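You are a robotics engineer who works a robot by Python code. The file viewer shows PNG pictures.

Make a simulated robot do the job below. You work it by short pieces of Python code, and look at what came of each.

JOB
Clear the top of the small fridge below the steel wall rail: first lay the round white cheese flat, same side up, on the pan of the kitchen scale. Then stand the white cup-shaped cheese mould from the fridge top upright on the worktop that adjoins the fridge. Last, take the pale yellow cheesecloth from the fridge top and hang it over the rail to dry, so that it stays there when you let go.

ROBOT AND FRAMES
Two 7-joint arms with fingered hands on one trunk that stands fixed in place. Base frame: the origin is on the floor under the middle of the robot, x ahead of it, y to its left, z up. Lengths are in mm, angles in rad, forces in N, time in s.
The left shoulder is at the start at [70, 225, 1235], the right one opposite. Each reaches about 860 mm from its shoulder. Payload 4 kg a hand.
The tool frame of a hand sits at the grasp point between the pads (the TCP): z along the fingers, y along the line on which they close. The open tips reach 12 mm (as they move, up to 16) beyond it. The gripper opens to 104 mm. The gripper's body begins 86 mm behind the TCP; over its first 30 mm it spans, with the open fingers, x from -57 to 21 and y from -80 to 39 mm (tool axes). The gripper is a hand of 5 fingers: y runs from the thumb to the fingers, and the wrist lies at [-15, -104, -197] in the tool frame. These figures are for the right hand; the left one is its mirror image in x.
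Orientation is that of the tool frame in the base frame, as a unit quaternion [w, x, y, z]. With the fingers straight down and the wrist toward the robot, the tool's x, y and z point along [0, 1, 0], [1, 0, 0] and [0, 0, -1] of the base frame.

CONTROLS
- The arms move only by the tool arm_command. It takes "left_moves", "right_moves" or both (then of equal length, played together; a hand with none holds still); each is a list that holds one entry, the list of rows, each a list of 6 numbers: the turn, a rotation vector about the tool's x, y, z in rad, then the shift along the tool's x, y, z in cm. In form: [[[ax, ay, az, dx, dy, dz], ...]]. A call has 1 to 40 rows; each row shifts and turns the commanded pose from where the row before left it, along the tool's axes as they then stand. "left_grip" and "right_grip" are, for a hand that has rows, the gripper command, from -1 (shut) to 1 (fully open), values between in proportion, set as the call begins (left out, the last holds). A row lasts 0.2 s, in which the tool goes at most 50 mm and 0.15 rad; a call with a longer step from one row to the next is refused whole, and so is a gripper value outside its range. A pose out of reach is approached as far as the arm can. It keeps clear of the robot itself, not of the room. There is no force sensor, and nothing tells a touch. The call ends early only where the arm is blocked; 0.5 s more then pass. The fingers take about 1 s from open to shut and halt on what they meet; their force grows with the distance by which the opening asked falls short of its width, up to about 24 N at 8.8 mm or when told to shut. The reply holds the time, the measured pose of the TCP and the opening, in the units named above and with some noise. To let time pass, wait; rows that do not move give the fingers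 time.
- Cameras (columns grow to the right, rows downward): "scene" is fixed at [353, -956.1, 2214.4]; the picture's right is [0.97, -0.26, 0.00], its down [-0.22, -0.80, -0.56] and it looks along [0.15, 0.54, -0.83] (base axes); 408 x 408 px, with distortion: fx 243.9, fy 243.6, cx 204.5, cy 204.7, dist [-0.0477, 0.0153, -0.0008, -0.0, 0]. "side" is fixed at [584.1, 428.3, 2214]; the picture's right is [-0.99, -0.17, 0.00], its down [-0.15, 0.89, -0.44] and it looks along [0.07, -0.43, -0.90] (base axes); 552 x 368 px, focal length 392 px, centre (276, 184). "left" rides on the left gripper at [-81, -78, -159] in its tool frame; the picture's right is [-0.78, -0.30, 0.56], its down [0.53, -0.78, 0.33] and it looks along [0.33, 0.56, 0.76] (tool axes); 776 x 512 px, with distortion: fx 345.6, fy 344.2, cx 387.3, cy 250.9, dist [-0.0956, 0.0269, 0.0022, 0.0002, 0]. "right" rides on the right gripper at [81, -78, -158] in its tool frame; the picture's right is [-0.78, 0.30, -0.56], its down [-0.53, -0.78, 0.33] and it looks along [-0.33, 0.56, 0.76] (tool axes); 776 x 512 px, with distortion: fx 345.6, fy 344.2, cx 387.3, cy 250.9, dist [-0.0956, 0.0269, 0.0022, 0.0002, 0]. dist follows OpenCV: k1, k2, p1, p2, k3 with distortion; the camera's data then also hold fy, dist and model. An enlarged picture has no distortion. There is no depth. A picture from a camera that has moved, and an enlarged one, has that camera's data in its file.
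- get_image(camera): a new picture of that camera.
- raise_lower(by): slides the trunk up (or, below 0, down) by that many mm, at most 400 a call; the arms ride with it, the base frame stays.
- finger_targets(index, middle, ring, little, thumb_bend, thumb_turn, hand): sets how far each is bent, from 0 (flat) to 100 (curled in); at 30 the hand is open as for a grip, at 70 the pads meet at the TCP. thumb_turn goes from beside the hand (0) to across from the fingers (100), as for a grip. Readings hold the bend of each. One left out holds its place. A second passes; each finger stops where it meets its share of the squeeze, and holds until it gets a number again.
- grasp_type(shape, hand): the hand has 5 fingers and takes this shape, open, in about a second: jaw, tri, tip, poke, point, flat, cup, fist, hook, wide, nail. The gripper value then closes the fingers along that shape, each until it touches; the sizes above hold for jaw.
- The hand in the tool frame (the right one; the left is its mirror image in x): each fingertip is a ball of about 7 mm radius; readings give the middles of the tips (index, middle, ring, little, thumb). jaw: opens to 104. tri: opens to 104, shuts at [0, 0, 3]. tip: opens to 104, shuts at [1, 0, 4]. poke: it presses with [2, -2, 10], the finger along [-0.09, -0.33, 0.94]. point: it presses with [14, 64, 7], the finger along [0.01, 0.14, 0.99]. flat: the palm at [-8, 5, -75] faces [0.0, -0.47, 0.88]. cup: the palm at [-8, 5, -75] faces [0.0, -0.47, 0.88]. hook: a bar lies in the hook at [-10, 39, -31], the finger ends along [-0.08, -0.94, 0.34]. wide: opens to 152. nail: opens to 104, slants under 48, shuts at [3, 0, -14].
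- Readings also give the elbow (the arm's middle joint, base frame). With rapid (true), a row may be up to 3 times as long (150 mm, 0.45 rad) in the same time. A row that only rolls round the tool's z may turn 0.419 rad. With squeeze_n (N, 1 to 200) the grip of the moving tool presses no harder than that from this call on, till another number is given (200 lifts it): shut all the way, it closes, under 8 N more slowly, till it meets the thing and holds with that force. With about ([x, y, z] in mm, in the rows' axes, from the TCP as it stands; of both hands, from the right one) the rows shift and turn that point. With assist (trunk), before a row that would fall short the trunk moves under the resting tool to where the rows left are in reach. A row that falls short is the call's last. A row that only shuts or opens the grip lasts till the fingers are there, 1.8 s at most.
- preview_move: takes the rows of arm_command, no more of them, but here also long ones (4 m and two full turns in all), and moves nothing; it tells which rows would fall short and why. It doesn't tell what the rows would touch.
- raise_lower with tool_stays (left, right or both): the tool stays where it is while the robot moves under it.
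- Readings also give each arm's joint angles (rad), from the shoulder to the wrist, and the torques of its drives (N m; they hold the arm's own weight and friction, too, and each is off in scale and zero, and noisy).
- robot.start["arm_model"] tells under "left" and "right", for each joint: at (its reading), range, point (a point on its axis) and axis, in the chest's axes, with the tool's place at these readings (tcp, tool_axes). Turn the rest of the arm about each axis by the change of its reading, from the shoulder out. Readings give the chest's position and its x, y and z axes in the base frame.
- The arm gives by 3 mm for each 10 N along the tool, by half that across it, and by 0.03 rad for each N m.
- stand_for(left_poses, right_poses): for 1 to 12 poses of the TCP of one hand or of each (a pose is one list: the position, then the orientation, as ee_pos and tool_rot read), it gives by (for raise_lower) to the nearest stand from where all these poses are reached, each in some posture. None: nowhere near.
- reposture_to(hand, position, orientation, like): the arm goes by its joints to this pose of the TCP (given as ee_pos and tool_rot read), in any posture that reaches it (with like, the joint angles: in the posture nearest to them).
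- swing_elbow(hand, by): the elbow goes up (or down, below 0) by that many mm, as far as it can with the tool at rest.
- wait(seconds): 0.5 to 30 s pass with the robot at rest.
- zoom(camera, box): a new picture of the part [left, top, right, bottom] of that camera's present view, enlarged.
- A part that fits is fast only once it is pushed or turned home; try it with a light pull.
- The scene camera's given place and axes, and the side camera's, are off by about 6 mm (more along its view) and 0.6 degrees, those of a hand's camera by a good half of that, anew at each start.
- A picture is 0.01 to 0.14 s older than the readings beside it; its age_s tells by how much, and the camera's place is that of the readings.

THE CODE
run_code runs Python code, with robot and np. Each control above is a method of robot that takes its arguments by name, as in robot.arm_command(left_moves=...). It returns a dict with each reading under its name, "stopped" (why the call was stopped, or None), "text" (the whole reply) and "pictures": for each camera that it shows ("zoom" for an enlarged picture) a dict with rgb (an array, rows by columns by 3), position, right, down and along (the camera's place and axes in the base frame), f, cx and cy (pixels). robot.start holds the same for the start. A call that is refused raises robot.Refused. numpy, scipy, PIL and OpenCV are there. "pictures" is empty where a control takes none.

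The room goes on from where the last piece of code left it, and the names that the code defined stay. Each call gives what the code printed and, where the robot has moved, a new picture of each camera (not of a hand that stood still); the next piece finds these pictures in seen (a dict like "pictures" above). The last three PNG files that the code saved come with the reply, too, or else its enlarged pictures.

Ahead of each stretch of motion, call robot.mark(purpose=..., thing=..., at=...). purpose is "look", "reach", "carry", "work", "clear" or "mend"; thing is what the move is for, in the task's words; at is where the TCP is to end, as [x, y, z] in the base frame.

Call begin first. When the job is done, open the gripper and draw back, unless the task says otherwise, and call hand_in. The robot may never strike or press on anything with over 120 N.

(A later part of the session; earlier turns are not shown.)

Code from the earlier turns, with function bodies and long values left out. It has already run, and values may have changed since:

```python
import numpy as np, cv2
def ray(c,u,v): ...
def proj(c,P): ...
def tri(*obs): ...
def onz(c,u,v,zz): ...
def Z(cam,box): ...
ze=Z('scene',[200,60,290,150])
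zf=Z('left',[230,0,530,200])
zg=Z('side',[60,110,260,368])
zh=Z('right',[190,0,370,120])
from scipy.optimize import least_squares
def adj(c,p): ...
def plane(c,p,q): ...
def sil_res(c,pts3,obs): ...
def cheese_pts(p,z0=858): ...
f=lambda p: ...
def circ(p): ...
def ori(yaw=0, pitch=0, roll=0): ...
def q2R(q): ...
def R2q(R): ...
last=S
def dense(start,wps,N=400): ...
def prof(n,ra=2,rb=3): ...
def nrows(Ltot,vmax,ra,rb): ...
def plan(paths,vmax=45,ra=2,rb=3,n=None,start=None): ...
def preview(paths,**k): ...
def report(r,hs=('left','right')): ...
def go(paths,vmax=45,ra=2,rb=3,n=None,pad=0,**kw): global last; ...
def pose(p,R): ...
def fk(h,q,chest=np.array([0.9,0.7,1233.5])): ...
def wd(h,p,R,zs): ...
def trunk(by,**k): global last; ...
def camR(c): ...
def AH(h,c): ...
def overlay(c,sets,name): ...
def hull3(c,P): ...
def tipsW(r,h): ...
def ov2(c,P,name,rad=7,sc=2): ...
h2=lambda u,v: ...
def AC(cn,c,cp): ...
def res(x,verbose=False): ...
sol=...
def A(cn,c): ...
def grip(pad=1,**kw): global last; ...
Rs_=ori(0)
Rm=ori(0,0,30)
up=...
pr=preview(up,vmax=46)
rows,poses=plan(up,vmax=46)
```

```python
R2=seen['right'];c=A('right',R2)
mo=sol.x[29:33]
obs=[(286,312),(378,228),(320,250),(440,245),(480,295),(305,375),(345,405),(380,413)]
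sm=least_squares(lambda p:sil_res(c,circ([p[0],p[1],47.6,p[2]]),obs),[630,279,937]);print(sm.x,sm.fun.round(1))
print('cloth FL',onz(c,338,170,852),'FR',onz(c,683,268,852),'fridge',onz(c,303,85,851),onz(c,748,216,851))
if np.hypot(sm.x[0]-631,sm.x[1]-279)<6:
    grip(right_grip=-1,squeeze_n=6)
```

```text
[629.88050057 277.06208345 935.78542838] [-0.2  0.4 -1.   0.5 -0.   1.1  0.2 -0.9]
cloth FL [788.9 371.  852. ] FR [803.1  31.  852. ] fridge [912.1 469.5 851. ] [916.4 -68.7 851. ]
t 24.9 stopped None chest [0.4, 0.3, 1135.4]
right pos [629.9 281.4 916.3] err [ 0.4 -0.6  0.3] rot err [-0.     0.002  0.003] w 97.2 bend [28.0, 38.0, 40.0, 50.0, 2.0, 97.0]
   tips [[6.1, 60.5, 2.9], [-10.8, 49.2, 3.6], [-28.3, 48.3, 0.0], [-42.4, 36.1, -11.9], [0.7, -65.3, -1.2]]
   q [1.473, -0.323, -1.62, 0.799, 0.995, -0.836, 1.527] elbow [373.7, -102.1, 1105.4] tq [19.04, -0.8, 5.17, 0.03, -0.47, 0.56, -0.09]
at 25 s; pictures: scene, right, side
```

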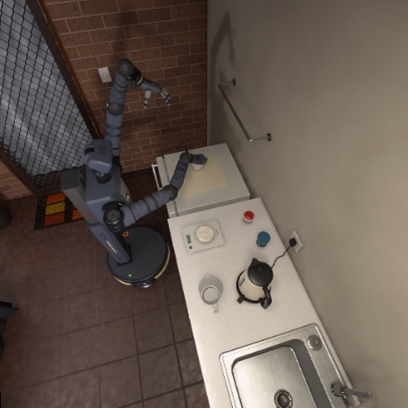

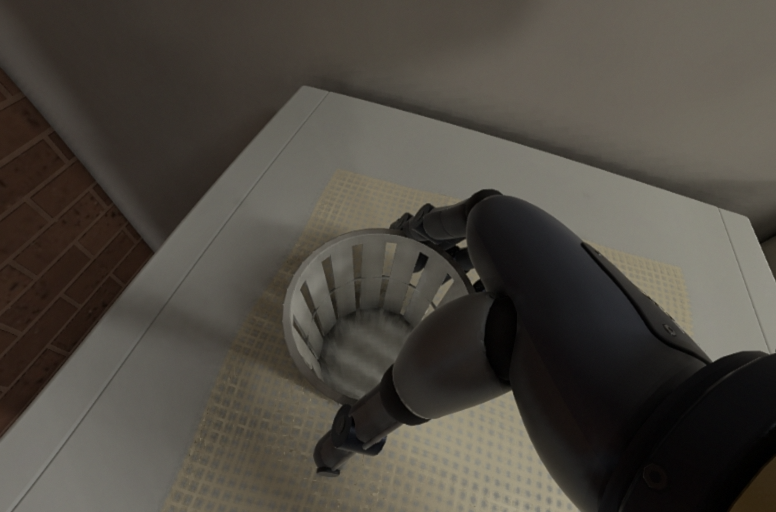

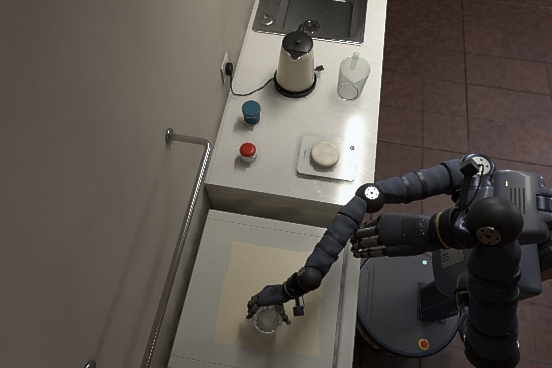

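```python
robot.mark(purpose='carry',thing='white cup-shaped cheese mould',at=[685,-219,976])
go({'right':[([629.5,281,945],Rm),([631,268,985],Rm)]},vmax=22,ra=2,rb=1)
f1=Z('scene',[165,125,233,193]);f3=Z('right',[240,170,520,490]);f4=Z('left',[390,210,560,370])
```

```text
t 26.4 stopped None chest [0.5, 0.4, 1135.4]
right pos [632.1 267.3 982.8] err [ 1.1 -0.7 -2.2] rot err [-0.     0.003  0.001] w 99.3 bend [30.0, 39.0, 38.0, 38.0, 34.0, 98.0]
   tips [[5.9, 58.6, 2.8], [-10.8, 47.8, 3.4], [-27.7, 49.7, 0.1], [-43.2, 49.5, -15.4], [0.4, -59.4, 1.8]]
   q [1.573, -0.267, -1.525, 0.881, 1.051, -0.946, 1.482] elbow [384.0, -117.8, 1138.3] tq [20.34, -0.31, 6.26, 0.17, -0.48, 0.72, -0.04]
at 26 s; pictures: scene, right, side, 102_zoom.png, 103_zoom.png, 104_zoom.png
```

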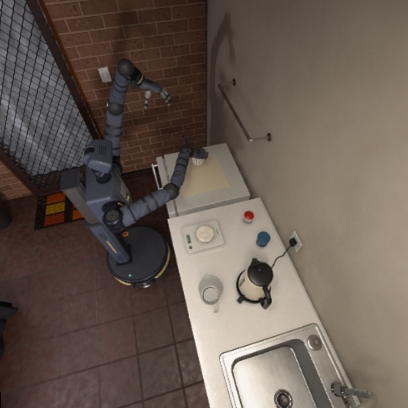

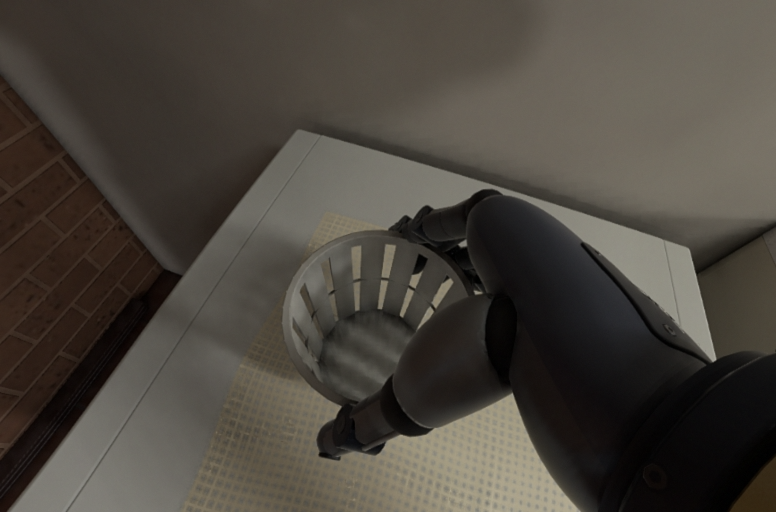

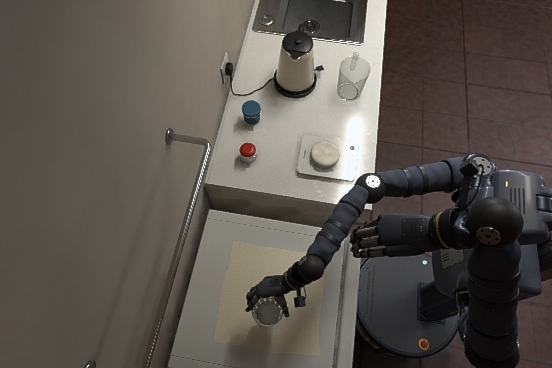

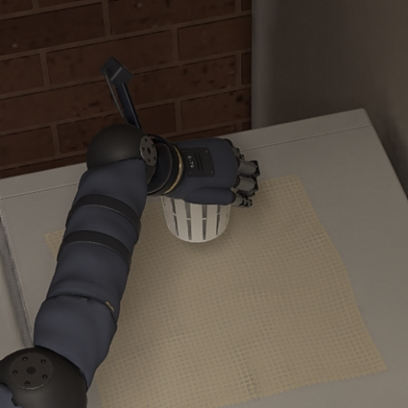

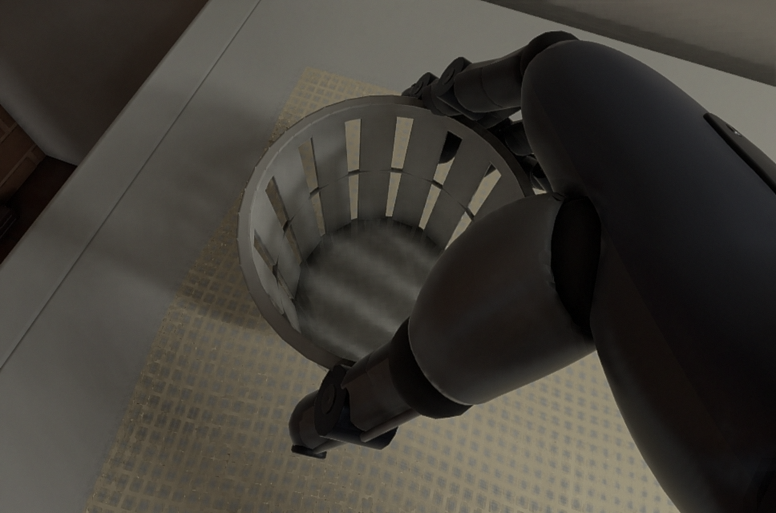

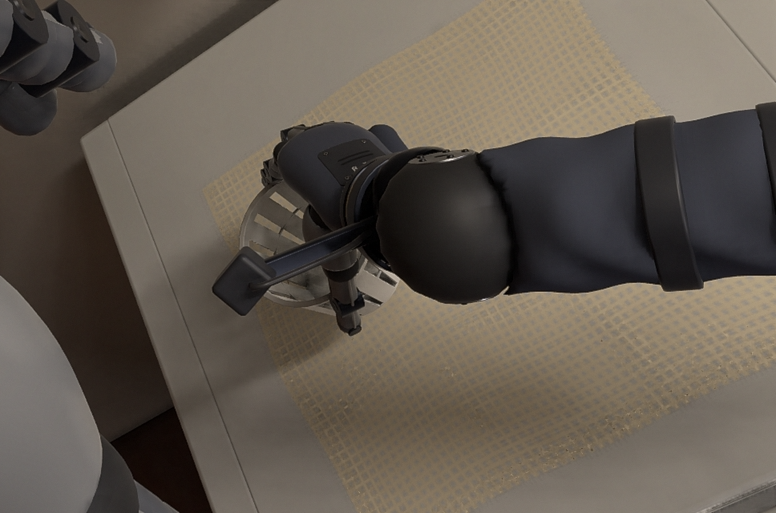

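```python
Rp=ori(-8,0,30)
path={'right':[([638,190,1030],Rm),([670,-90,1045],ori(-5,0,30)),([685,-212,1022],Rp),([686,-220,997],Rp)]}
pr=preview(path,vmax=38)
if 'every row' in pr['text']:
    go(path,vmax=38)
    f1=Z('scene',[195,180,263,248]);f3=Z('side',[225,120,335,200])
```

```text
17 rows: every row is in reach
right fingertips at the last pose, as now bent (base frame): [[746.0, -222.0, 997.0], [734.0, -235.0, 988.0], [732.0, -251.0, 983.0], [729.0, -271.0, 988.0], [629.0, -211.0, 995.0]]
t 30.2 stopped None chest [0.9, -0.2, 1134.3]
right pos [ 687.7 -220.4  997.1] err [ 1.7 -0.4  0.1] rot err [-0.003 -0.001 -0.003] w 99.3 bend [30.0, 39.0, 38.0, 38.0, 34.0, 98.0]
   tips [[6.2, 58.7, 3.2], [-10.8, 47.8, 3.4], [-27.7, 49.7, 0.1], [-43.2, 49.5, -15.4], [0.4, -59.4, 1.8]]
   q [1.527, 0.871, -1.424, 1.443, 1.408, -0.88, 0.927] elbow [297.3, -465.1, 1125.4] tq [18.08, 0.48, 8.12, 0.39, -0.24, 0.99, 0.03]
at 30 s; pictures: scene, right, side, 108_zoom.png, 109_zoom.png
```

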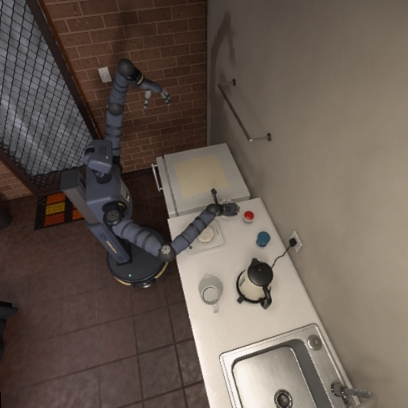

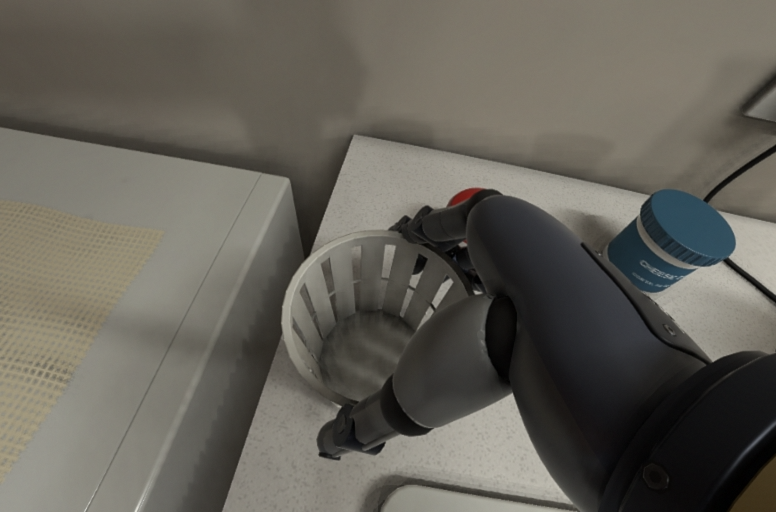

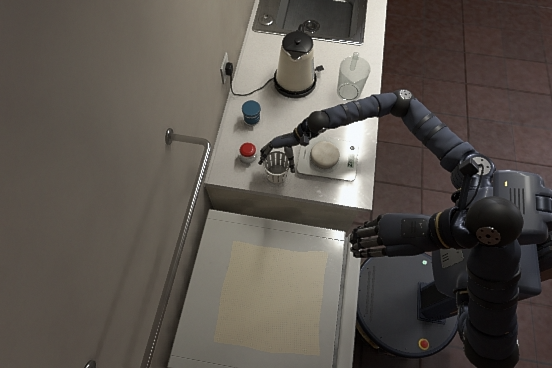

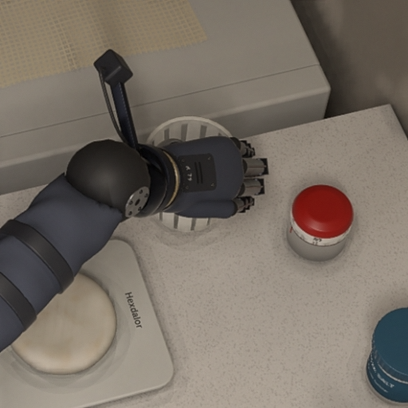

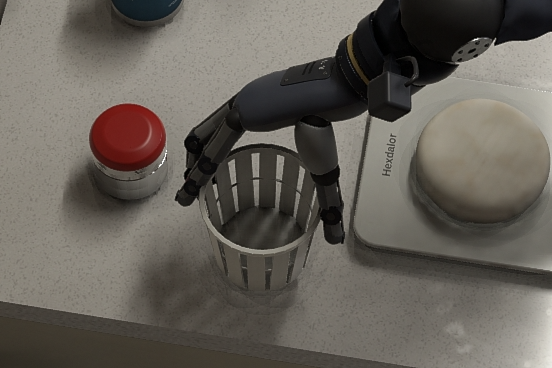

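```python
go({'right':[([685,-222,976.5],Rp)]},vmax=7,ra=0,rb=2)
f3=Z('side',[245,140,315,195])
c=A('right',seen['right'])
```

```text
t 31.2 stopped None chest [0.9, -0.2, 1134.3]
right pos [ 686.5 -223.5  975.6] err [ 1.5 -1.5 -0.9] rot err [-0.002 -0.003 -0.003] w 99.3 bend [30.0, 39.0, 38.0, 38.0, 34.0, 98.0]
   tips [[6.2, 58.7, 3.2], [-10.8, 47.8, 3.4], [-27.7, 49.7, 0.1], [-43.2, 49.5, -15.4], [0.4, -59.4, 1.8]]
   q [1.489, 0.88, -1.428, 1.452, 1.386, -0.843, 0.93] elbow [293.2, -466.9, 1117.8] tq [17.84, 0.13, 8.14, 0.6, -0.25, 0.96, 0.04]
at 31 s; pictures: scene, right, side, 112_zoom.png
```

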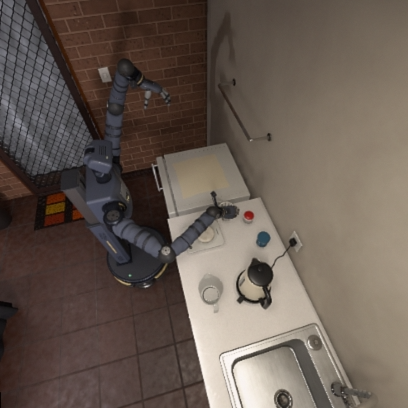

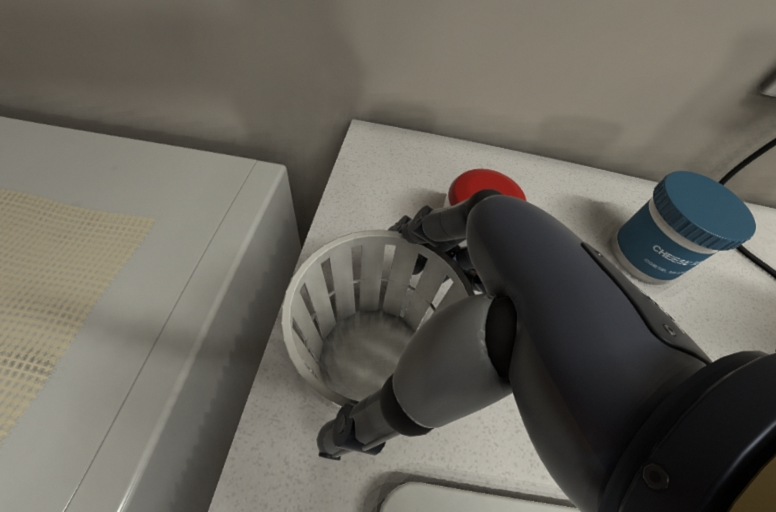

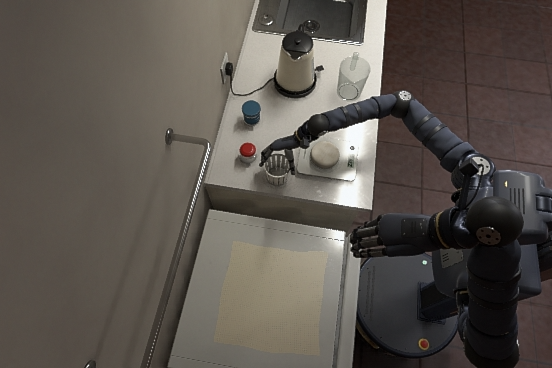

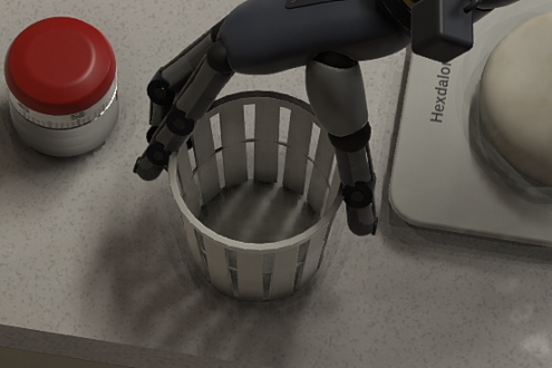

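```python
go({'right':[([685,-222,973.5],Rp)]},n=2,ra=0,rb=0)
f3=Z('side',[245,140,315,195])
```

```text
t 31.8 stopped None chest [0.7, -0.2, 1134.4]
right pos [ 686.8 -223.2  974.8] err [ 1.8 -1.2  1.3] rot err [-0.002 -0.006 -0.003] w 99.3 bend [30.0, 39.0, 38.0, 38.0, 34.0, 98.0]
   tips [[5.7, 59.1, 2.9], [-10.8, 47.8, 3.4], [-27.7, 49.7, 0.1], [-43.2, 49.5, -15.4], [0.4, -59.4, 1.8]]
   q [1.485, 0.88, -1.428, 1.452, 1.384, -0.838, 0.93] elbow [295.0, -466.7, 1116.0] tq [16.42, 1.15, 7.41, 0.78, -0.26, 0.65, -0.04]
at 32 s; pictures: scene, side, 115_zoom.png
```

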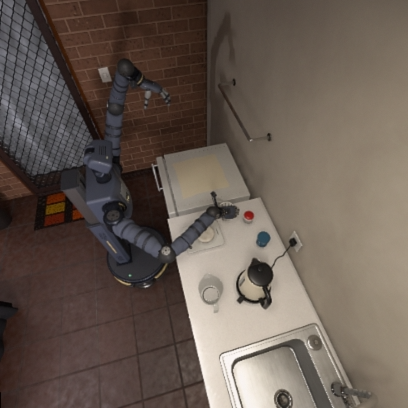

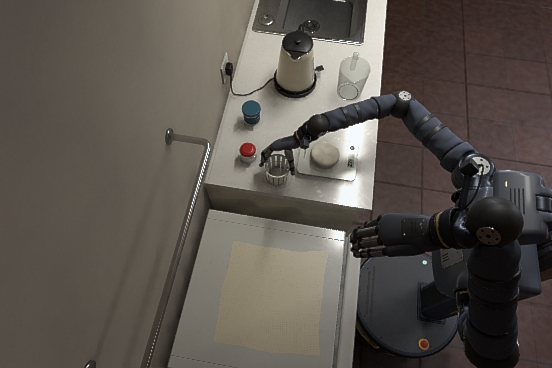

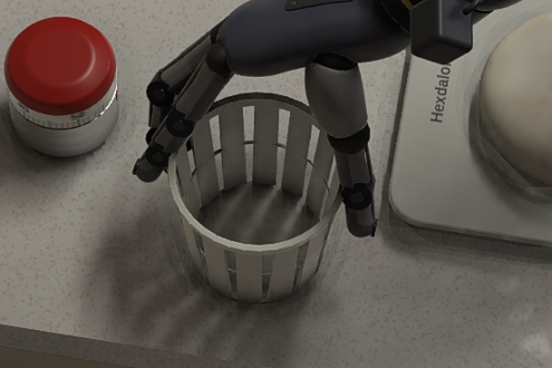

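```python
robot.mark(purpose='clear',thing='white cup-shaped cheese mould',at=[680,-215,1050])
grip(right_grip=0.68)
go({'right':[([684,-228,1005],Rp),([680,-215,1050],ori(-6,0,25))]},vmax=30,ra=1,rb=1)
g1=Z('side',[200,225,345,368]);g2=Z('left',[400,180,640,400]);g3=Z('scene',[160,140,270,250])
```

```text
t 36.9 stopped None chest [0.9, -0.2, 1134.3]
right pos [ 686.7 -222.7  973.2] err [ 1.7 -0.7 -0.3] rot err [ 0.    -0.001 -0.004] w 121.5 bend [22.0, 23.0, 22.0, 14.0, 0.0, 100.0]
   tips [[5.8, 69.6, -1.5], [-11.2, 71.1, -3.5], [-27.7, 70.8, -7.5], [-43.5, 67.9, -28.0], [0.3, -71.3, -4.3]]
   q [1.484, 0.88, -1.429, 1.45, 1.384, -0.838, 0.93] elbow [294.7, -466.7, 1118.0] tq [17.9, 0.65, 8.04, 0.42, -0.19, 0.88, -0.02]
t 38.4 stopped None chest [1.0, -0.2, 1134.7]
right pos [ 682.1 -216.7 1049.3] err [ 2.1 -1.7 -0.7] rot err [-0.004 -0.001 -0.001] w 121.5 bend [22.0, 23.0, 22.0, 14.0, 0.0, 100.0]
   tips [[5.8, 69.6, -1.5], [-11.2, 71.1, -3.5], [-27.7, 70.8, -7.5], [-43.5, 67.9, -28.0], [0.3, -71.3, -4.3]]
   q [1.648, 0.829, -1.417, 1.424, 1.433, -1.044, 0.883] elbow [308.2, -454.3, 1155.0] tq [17.93, -0.17, 7.74, 0.01, -0.23, 0.95, -0.06]
at 40 s; pictures: scene, right, side, 119_zoom.png, 120_zoom.png, 121_zoom.png
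```

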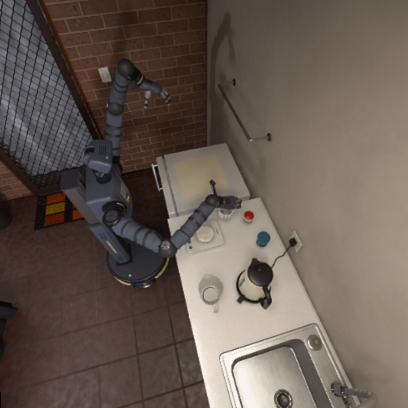

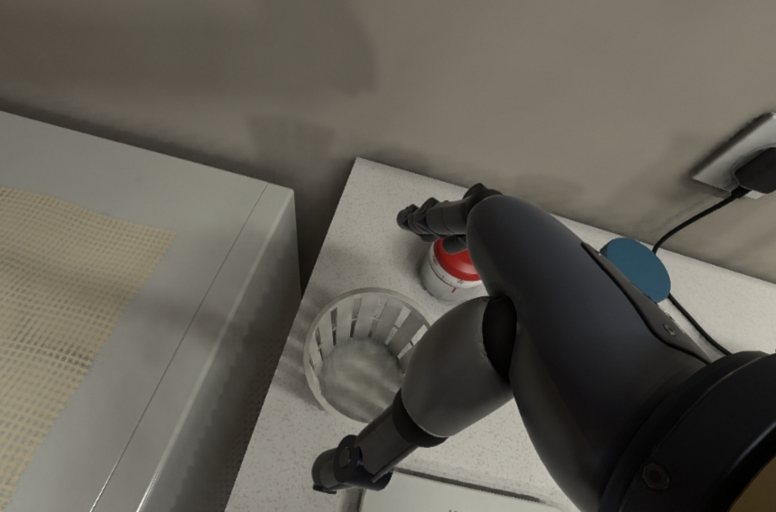

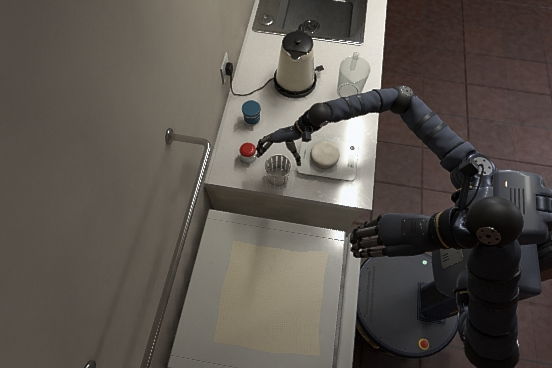

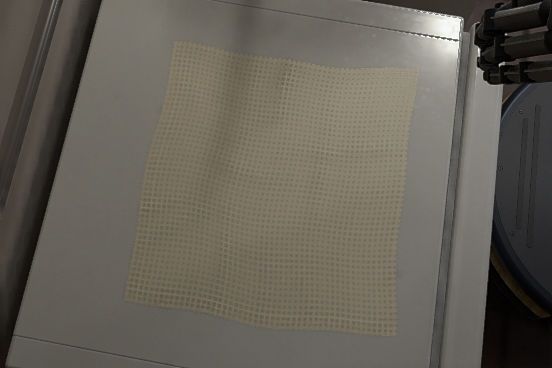

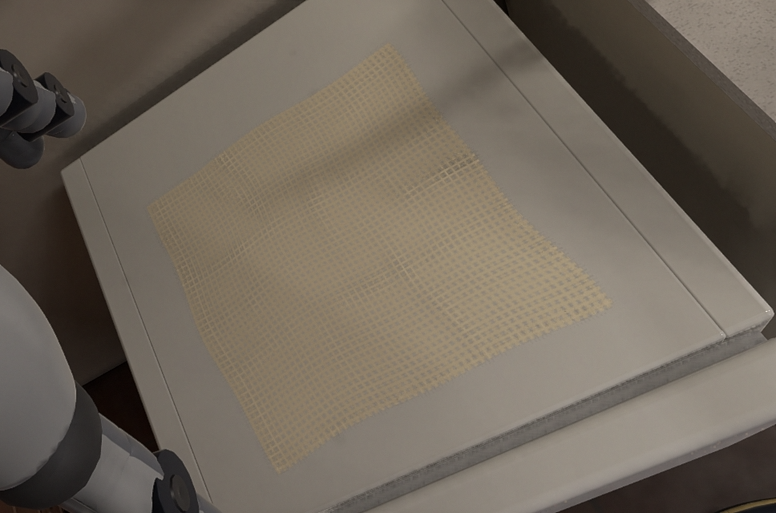

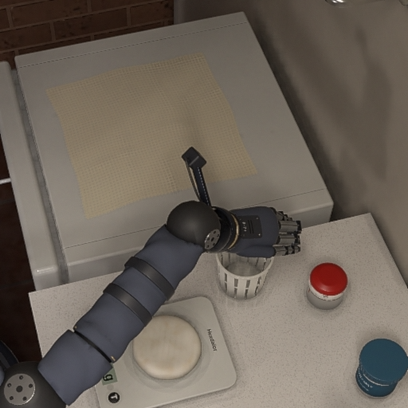

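```python
c=A('side',g1)
for n,(u,v) in dict(FR=(175,41),R1=(235,51),R2=(290,60),R3=(350,68),NR=(418,68),N1=(404,170),NL=(397,336),L1=(300,330),L2=(240,322),L3=(190,309),FL=(124,301),F1=(139,205),F2=(155,125)).items(): print(n,onz(c,u,v,852))
pl=[plane(A('right',zh),(100,2),(500,335)),plane(A('left',zf),(250,478),(660,130)),plane(A('scene',ze),(95,133),(212,345)),plane(A('side',zg),(211,365),(292,75))]
for y in(0,200,400):
    M=np.array([[n[0],n[2]] for n,d in pl]);b=np.array([d-n[1]*y for n,d in pl])
    s_=np.linalg.lstsq(M,b,rcond=None)[0];print(y,s_,(M@s_-b).round(1))
Rk=ori(3.5)
PR=np.array([688.,76,880]);PL=np.array([672.,326,880])
path={'right':[([684,-120,1055],ori(-3,0,15)),([688,50,980],ori(3,0,3)),(PR+[0,0,25],Rk)],
      'left':[([520,260,1250],ori(2)),([665,322,1000],Rk),(PL+[0,0,25],Rk)]}
preview(path)
```

```text
FR [802.2  31.9 852. ]
R1 [716.9  31.8 852. ]
R2 [639.3  31.4 852. ]
R3 [555.8  28.4 852. ]
NR [463.1  12.3 852. ]
N1 [465.7 153.1 852. ]
NL [450.3 354.7 852. ]
L1 [569.6 368.3 852. ]
L2 [644.5 371.9 852. ]
L3 [708.8 367.8 852. ]
FL [792.1 372.8 852. ]
F1 [800.5 256.4 852. ]
F2 [803.4 151.2 852. ]
0 [ 836.54077216 1353.14732595] [ 0.  -0.2  0.4 -0.3]
200 [ 835.95492708 1352.69691415] [-0.1 -0.3  1.  -0.7]
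400 [ 835.36908201 1352.24650235] [-0.1 -0.5  1.7 -1.1]
18 rows: every row is in reach
left fingertips at the last pose, as now bent (base frame): [[730.0, 325.0, 902.0], [730.0, 342.0, 901.0], [729.0, 359.0, 905.0], [726.0, 374.0, 924.0], [612.0, 324.0, 903.0]]
right fingertips at the last pose, as now bent (base frame): [[758.0, 86.0, 906.0], [761.0, 69.0, 907.0], [762.0, 52.0, 912.0], [760.0, 37.0, 933.0], [618.0, 71.0, 910.0]]
at 42 s; pictures: scene, side
```

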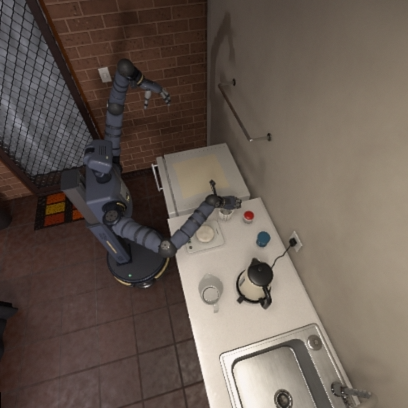

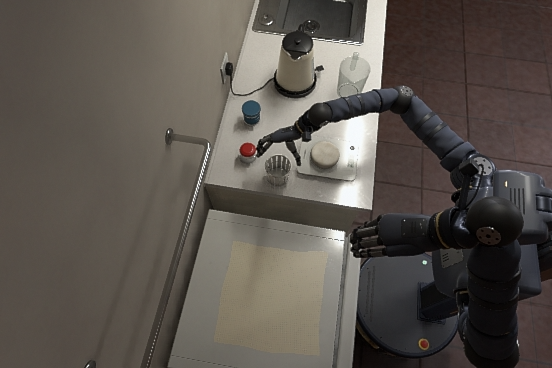

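```python
Rk=ori(2.5)
PR=np.array([688.,76,0]);PL=np.array([678.,326,0])
path={'right':[([684,-120,1055],ori(-3,0,15)),([688,52,975],ori(2,0,3)),(PR+[0,0,887],Rk)],
      'left':[([530,260,1250],ori(1.5)),([670,322,990],Rk),(PL+[0,0,887],Rk)]}
pr=preview(path,vmax=46)
if 'every row' in pr['text']:
    robot.mark(purpose='reach',thing='pale yellow cheesecloth',at=[688,76,866])
    go(path,vmax=46,right_grip=-0.18,left_grip=0.2)
    print(tipsW(last,'right').round(1),tipsW(last,'left').round(1))
```

```text
18 rows: every row is in reach
left fingertips at the last pose, as now bent (base frame): [[736.0, 324.0, 884.0], [736.0, 341.0, 883.0], [736.0, 358.0, 887.0], [733.0, 373.0, 906.0], [619.0, 325.0, 885.0]]
right fingertips at the last pose, as now bent (base frame): [[758.0, 84.0, 888.0], [761.0, 68.0, 889.0], [761.0, 51.0, 893.0], [759.0, 36.0, 914.0], [617.0, 72.0, 891.0]]
t 48.4 stopped None chest [0.7, 0.6, 1134.4]
right pos [689.4  76.4 886.6] err [ 1.4  0.4 -0.4] rot err [-0.006  0.003 -0.004] w 62.9 bend [46.0, 46.0, 46.0, 46.0, 45.0, 99.0]
   tips [[5.7, 38.1, 4.1], [-10.8, 37.2, 3.6], [-28.1, 39.2, 0.1], [-42.8, 40.9, -11.6], [-0.2, -39.3, 2.6]]
   q [1.513, -0.049, -1.655, 0.932, 1.004, -1.129, 1.098] elbow [395.9, -189.8, 1117.0] tq [21.78, 0.04, 5.6, -0.13, -0.61, 0.27, 0.05]
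left pos [677.1 326.  885. ] err [-0.9  0.  -2. ] rot err [ 0.001 -0.001 -0.001] w 62.3 bend [46.0, 46.0, 46.0, 46.0, 46.0, 99.0]
   tips [[-5.9, 37.7, 3.5], [10.2, 37.9, 4.0], [27.4, 38.9, -0.3], [42.0, 40.3, -12.7], [-0.2, -39.4, 3.4]]
   q [1.714, 0.857, -1.965, 1.393, 1.264, -0.789, 0.775] elbow [298.3, 464.1, 1161.6] tq [17.87, -0.31, 6.53, -0.56, -0.48, 0.51, -0.04]
[[727.2  83.6 882.4]
 [727.   67.1 883. ]
 [729.7  49.9 886.5]
 [732.   35.3 898.3]
 [650.1  74.6 884.1]] [[715.  321.7 881.5]
 [714.5 337.8 881.1]
 [714.8 355.  885.4]
 [715.6 369.7 897.8]
 [637.7 324.1 881.5]]
at 48 s; pictures: scene, right, left, side
```

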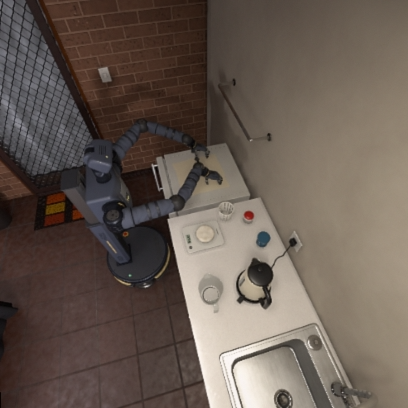

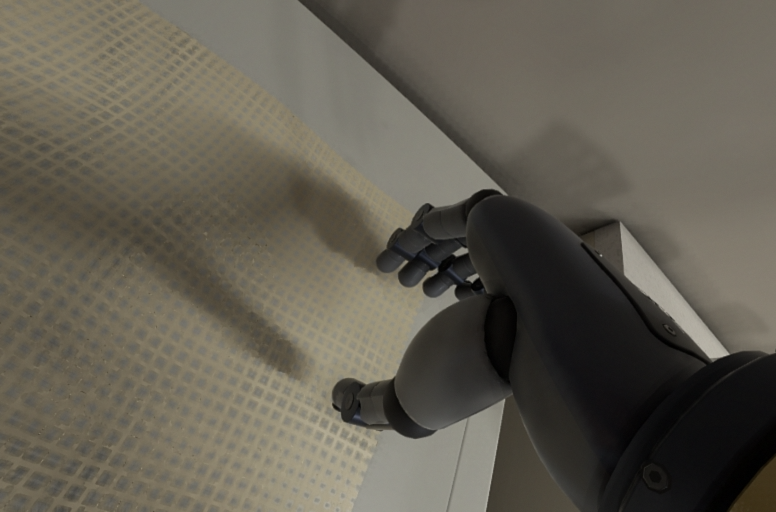

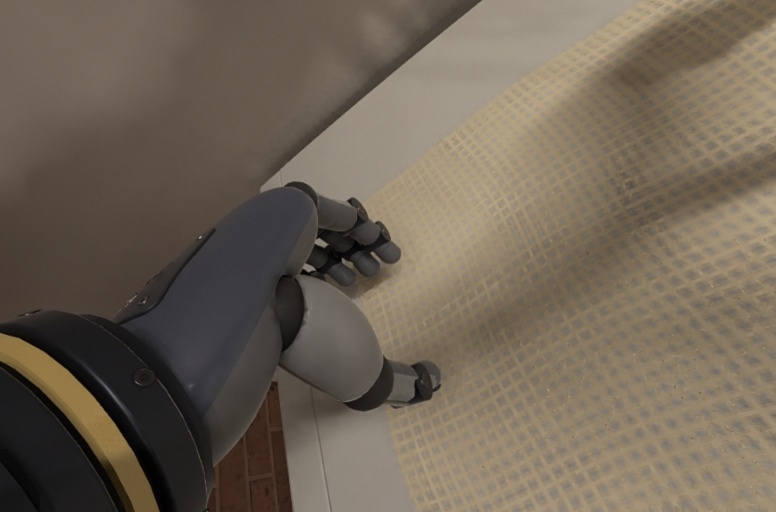

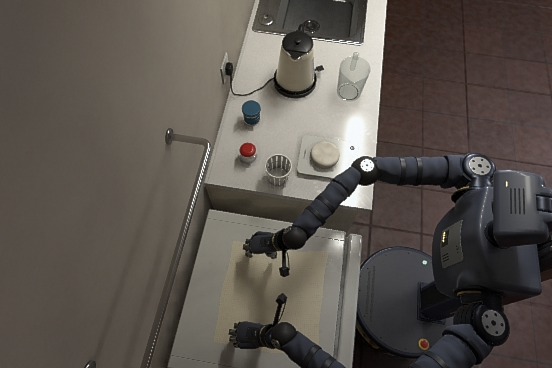

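```python
go({'right':[(PR+[0,0,863],Rk)],'left':[(PL+[0,0,864],Rk)]},vmax=8,ra=0,rb=2)
print(tipsW(last,'right').round(1)[:,2],tipsW(last,'left').round(1)[:,2])
h1=Z('right',[290,200,500,450]);h2_=Z('left',[280,200,490,450])
```

```text
t 49.8 stopped None chest [0.1, 0.8, 1130.1]
right pos [689.   75.5 862.9] err [ 1.  -0.5 -0.1] rot err [-0.006  0.003 -0.004] w 62.9 bend [46.0, 46.0, 46.0, 46.0, 45.0, 99.0]
   tips [[5.7, 38.1, 4.1], [-9.8, 39.1, 4.3], [-28.1, 39.2, 0.1], [-42.8, 40.9, -11.6], [-0.2, -39.3, 2.6]]
   q [1.452, -0.056, -1.611, 0.909, 0.934, -1.121, 1.087] elbow [396.2, -188.6, 1089.5] tq [20.22, -1.23, 5.13, 0.64, -0.56, 0.32, 0.07]
left pos [677.5 326.8 862.3] err [-0.5  0.8 -1.7] rot err [ 0.001 -0.001 -0.001] w 62.3 bend [46.0, 46.0, 46.0, 46.0, 46.0, 99.0]
   tips [[-5.9, 37.7, 3.5], [10.2, 37.9, 4.0], [27.4, 38.9, -0.3], [42.0, 40.3, -12.7], [-0.2, -39.4, 3.4]]
   q [1.676, 0.848, -1.965, 1.374, 1.241, -0.756, 0.789] elbow [300.8, 459.3, 1149.5] tq [17.05, -0.64, 6.45, -1.0, -0.33, 0.61, -0.13]
[858.7 858.5 862.8 874.6 860.4] [858.8 858.4 862.7 875.1 858.8]
at 50 s; pictures: scene, right, left, side, 129_zoom.png, 130_zoom.png
```

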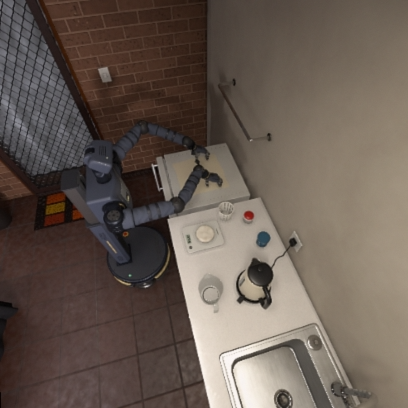

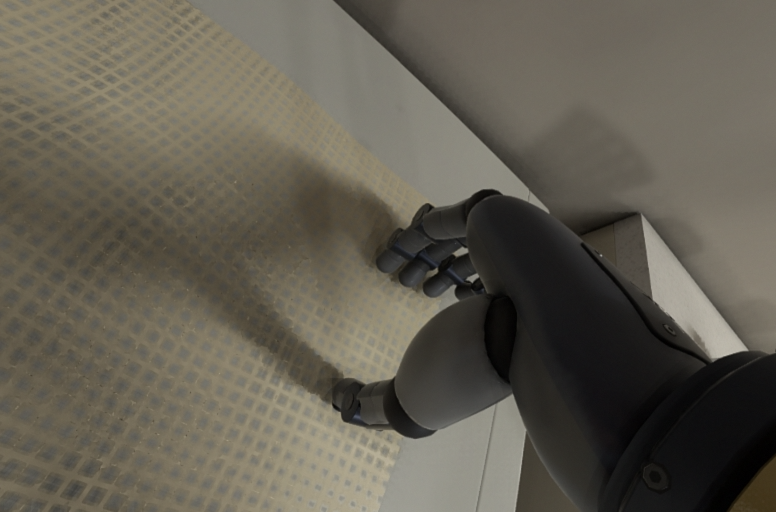

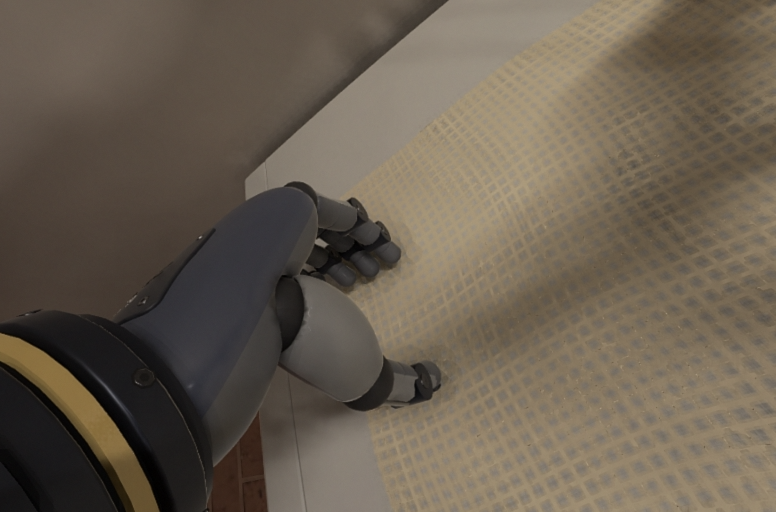

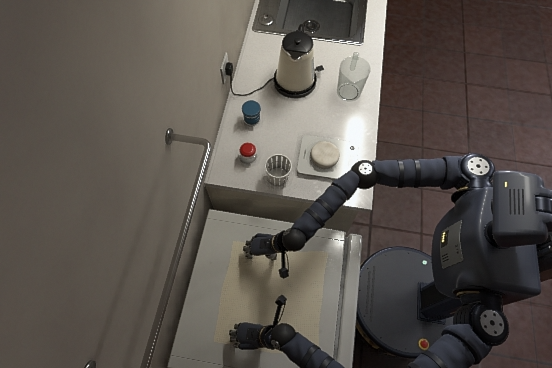

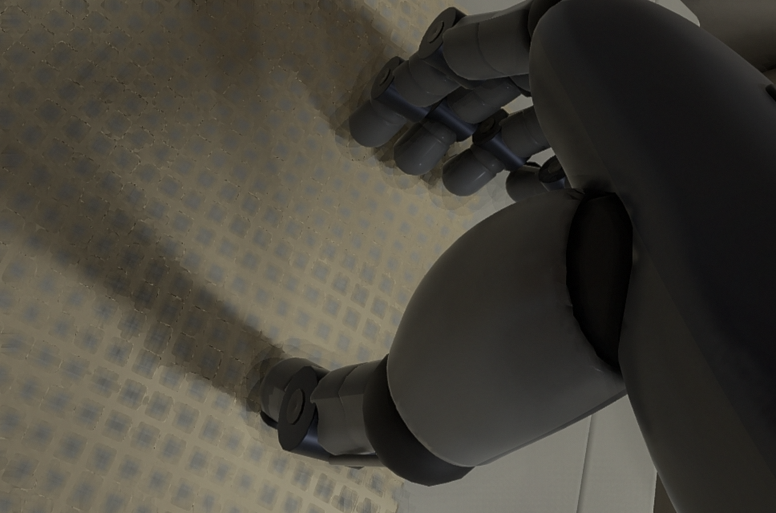

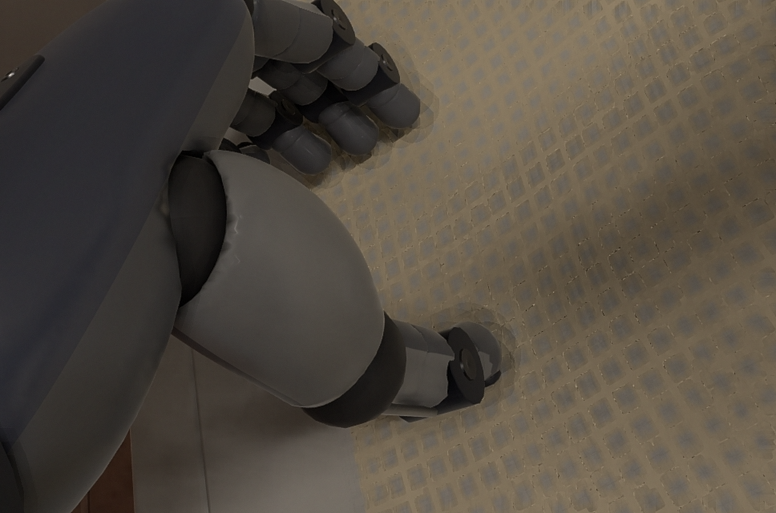

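```python
go({'right':[(PR+[0,0,860],Rk)],'left':[(PL+[0,0,861],Rk)]},n=2,ra=0,rb=0)
print(tipsW(last,'right').round(1)[:,2],tipsW(last,'left').round(1)[:,2])
```

```text
t 50.4 stopped None chest [-1.1, 0.5, 1131.1]
right pos [689.1  75.4 862.5] err [ 1.1 -0.6  2.5] rot err [-0.004  0.001 -0.001] w 63.2 bend [46.0, 46.0, 46.0, 46.0, 45.0, 99.0]
   tips [[5.7, 38.1, 4.1], [-10.8, 39.1, 4.4], [-28.1, 39.2, 0.1], [-42.8, 40.9, -11.6], [-0.2, -39.3, 2.6]]
   q [1.45, -0.058, -1.613, 0.906, 0.93, -1.117, 1.087] elbow [395.7, -185.6, 1095.0] tq [17.62, -1.32, 4.5, 0.27, -0.11, 0.19, -0.07]
left pos [677.9 327.2 862.2] err [-0.1  1.2  1.2] rot err [ 0.002 -0.004 -0.001] w 62.3 bend [46.0, 46.0, 46.0, 46.0, 46.0, 99.0]
   tips [[-5.9, 37.7, 3.5], [10.2, 37.9, 4.0], [27.4, 38.9, -0.3], [42.0, 40.3, -12.7], [-0.2, -39.4, 3.4]]
   q [1.67, 0.848, -1.965, 1.375, 1.23, -0.752, 0.798] elbow [298.6, 460.2, 1147.8] tq [15.78, -0.19, 5.65, -0.18, -0.35, 0.44, -0.02]
[858.3 858.1 862.5 874.2 860. ] [858.9 858.4 862.7 875.1 858.6]
at 50 s; pictures: scene, side
```

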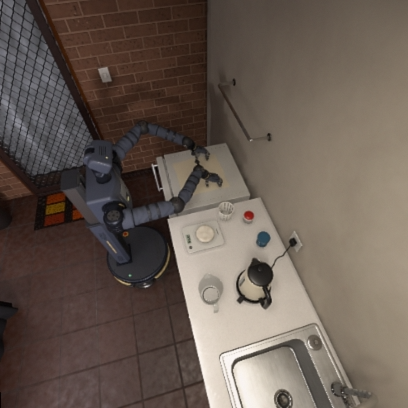

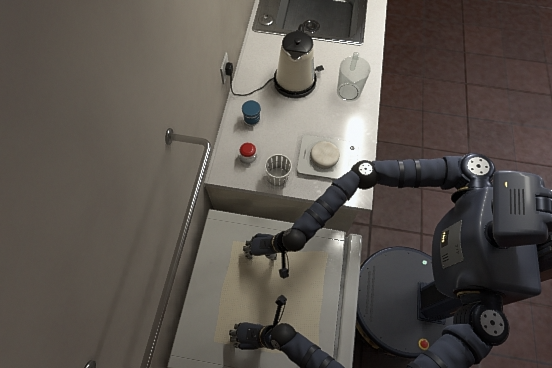

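```python
RkR=ori(2.5,1.0)
rows,poses=plan({'right':[(PR+[0,0,860],RkR)],'left':[(PL+[0,0,860.5],Rk)]},n=1,ra=0,rb=0)
r=go({'right':[(PR+[0,0,860],RkR)],'left':[(PL+[0,0,860.5],Rk)]},n=1,ra=0,rb=0,pad=5,left_grip=-1,right_grip=-1,squeeze_n=200)
h1=Z('right',[290,200,500,450]);h2_=Z('left',[280,200,490,450]);h3=Z('scene',[165,140,245,220])
```

```text
t 52.1 stopped None chest [-1.4, 0.5, 1131.0]
right pos [688.   74.6 862.3] err [ 0.  -1.4  2.3] rot err [-0.003  0.003 -0.003] w 28.3 bend [64.0, 62.0, 64.0, 65.0, 56.0, 100.0]
   tips [[5.5, 14.6, 4.0], [-9.5, 17.8, 4.4], [-28.4, 15.3, -0.3], [-43.0, 16.1, -12.1], [-1.3, -27.9, 3.2]]
   q [1.45, -0.047, -1.618, 0.934, 0.913, -1.117, 1.112] elbow [395.0, -189.0, 1092.8] tq [18.14, 0.11, 4.15, 0.2, -0.6, 0.18, 0.01]
left pos [677.7 326.7 862.6] err [-0.3  0.7  2.1] rot err [-0.001 -0.004 -0.001] w 20.6 bend [63.0, 64.0, 64.0, 63.0, 60.0, 100.0]
   tips [[-5.9, 16.6, 4.1], [11.6, 15.2, 2.9], [26.7, 16.3, 0.3], [43.3, 18.9, -12.2], [-0.5, -21.3, 2.9]]
   q [1.67, 0.848, -1.965, 1.375, 1.232, -0.752, 0.798] elbow [298.6, 460.2, 1147.8] tq [15.71, 0.13, 5.32, -0.44, -0.18, 0.09, -0.14]
at 53 s; pictures: scene, right, left, side, 135_zoom.png, 136_zoom.png, 137_zoom.png
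```

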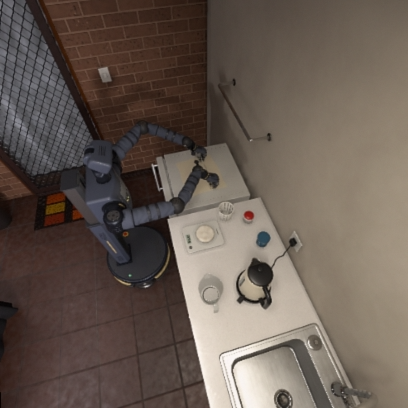

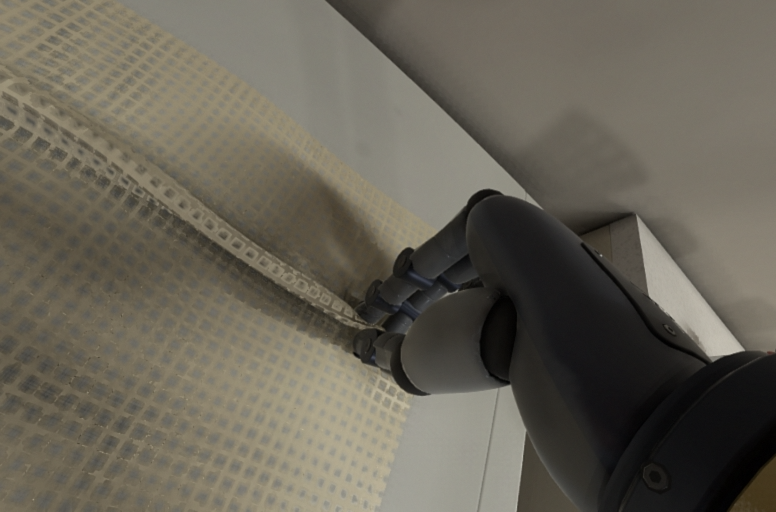

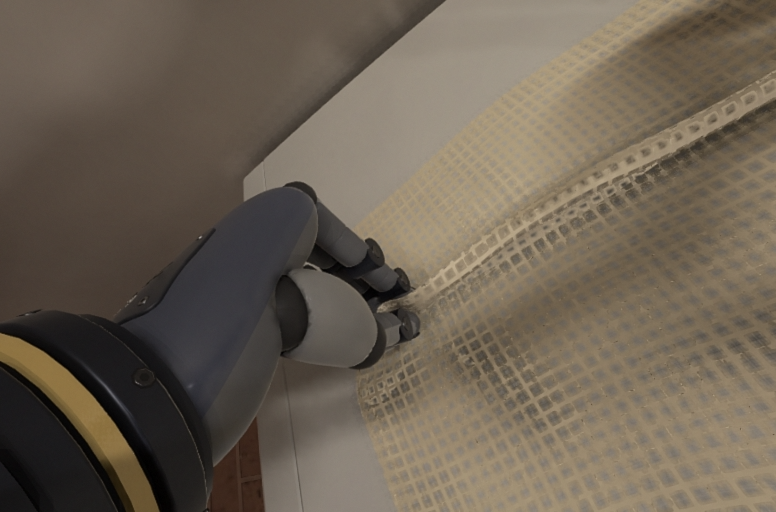

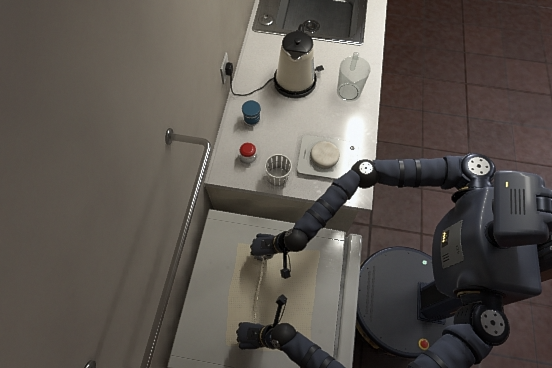

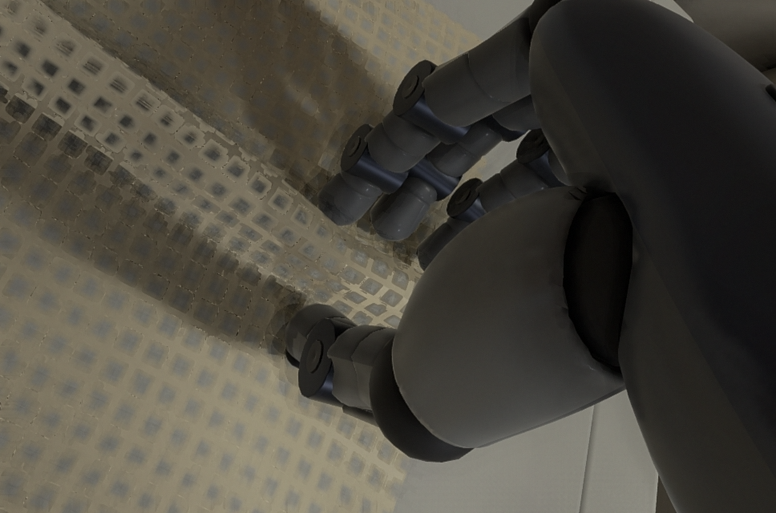

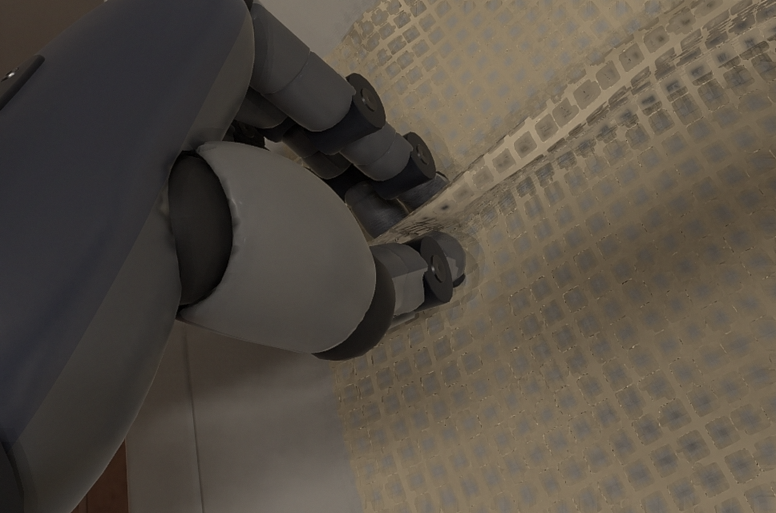

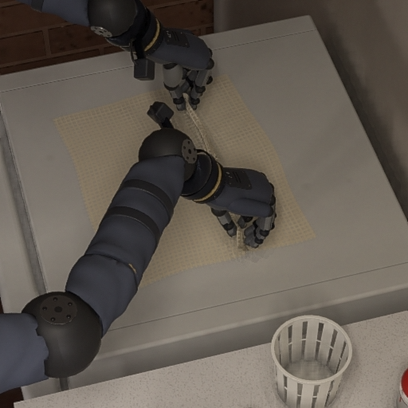

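```python
r=robot.get_image(camera='right');print(r['text'])
r=robot.wait(seconds=0.5);last=r;report(r)
h1=Z('right',[310,240,460,400]);h2_=Z('left',[330,230,480,390]);h3=Z('scene',[185,140,235,200])
```

```text
taken
t 56.8 stopped None chest [-1.5, 0.4, 1131.0]
left pos [677.2 325.4 863.2] err [-0.8 -0.6  2.7] rot err [ 0.001 -0.001 -0.001] w 0.0 bend [69.0, 71.0, 72.0, 72.0, 70.0, 100.0]
   tips [[-6.7, 4.6, 4.3], [10.3, 2.0, 4.0], [27.1, -0.8, 1.1], [43.9, 2.7, -11.7], [0.8, -8.1, 4.4]]
   q [1.672, 0.846, -1.965, 1.375, 1.237, -0.754, 0.794] elbow [298.6, 460.2, 1147.8] tq [15.49, 0.42, 5.49, -0.96, -0.42, 0.26, -0.11]
right pos [688.5  75.1 862.4] err [ 0.5 -0.9  2.4] rot err [-0.003  0.    -0.001] w 0.0 bend [70.0, 72.0, 72.0, 72.0, 70.0, 100.0]
   tips [[7.0, 2.4, 4.8], [-12.5, -0.8, 4.0], [-27.7, 0.0, -0.9], [-41.8, 2.0, -12.0], [0.2, -8.3, 3.1]]
   q [1.449, -0.049, -1.618, 0.932, 0.908, -1.115, 1.115] elbow [396.1, -189.1, 1091.9] tq [17.64, 0.02, 4.15, -0.06, -0.34, 0.02, -0.03]
at 58 s; pictures: scene, side, 141_zoom.png, 142_zoom.png, 143_zoom.png
```

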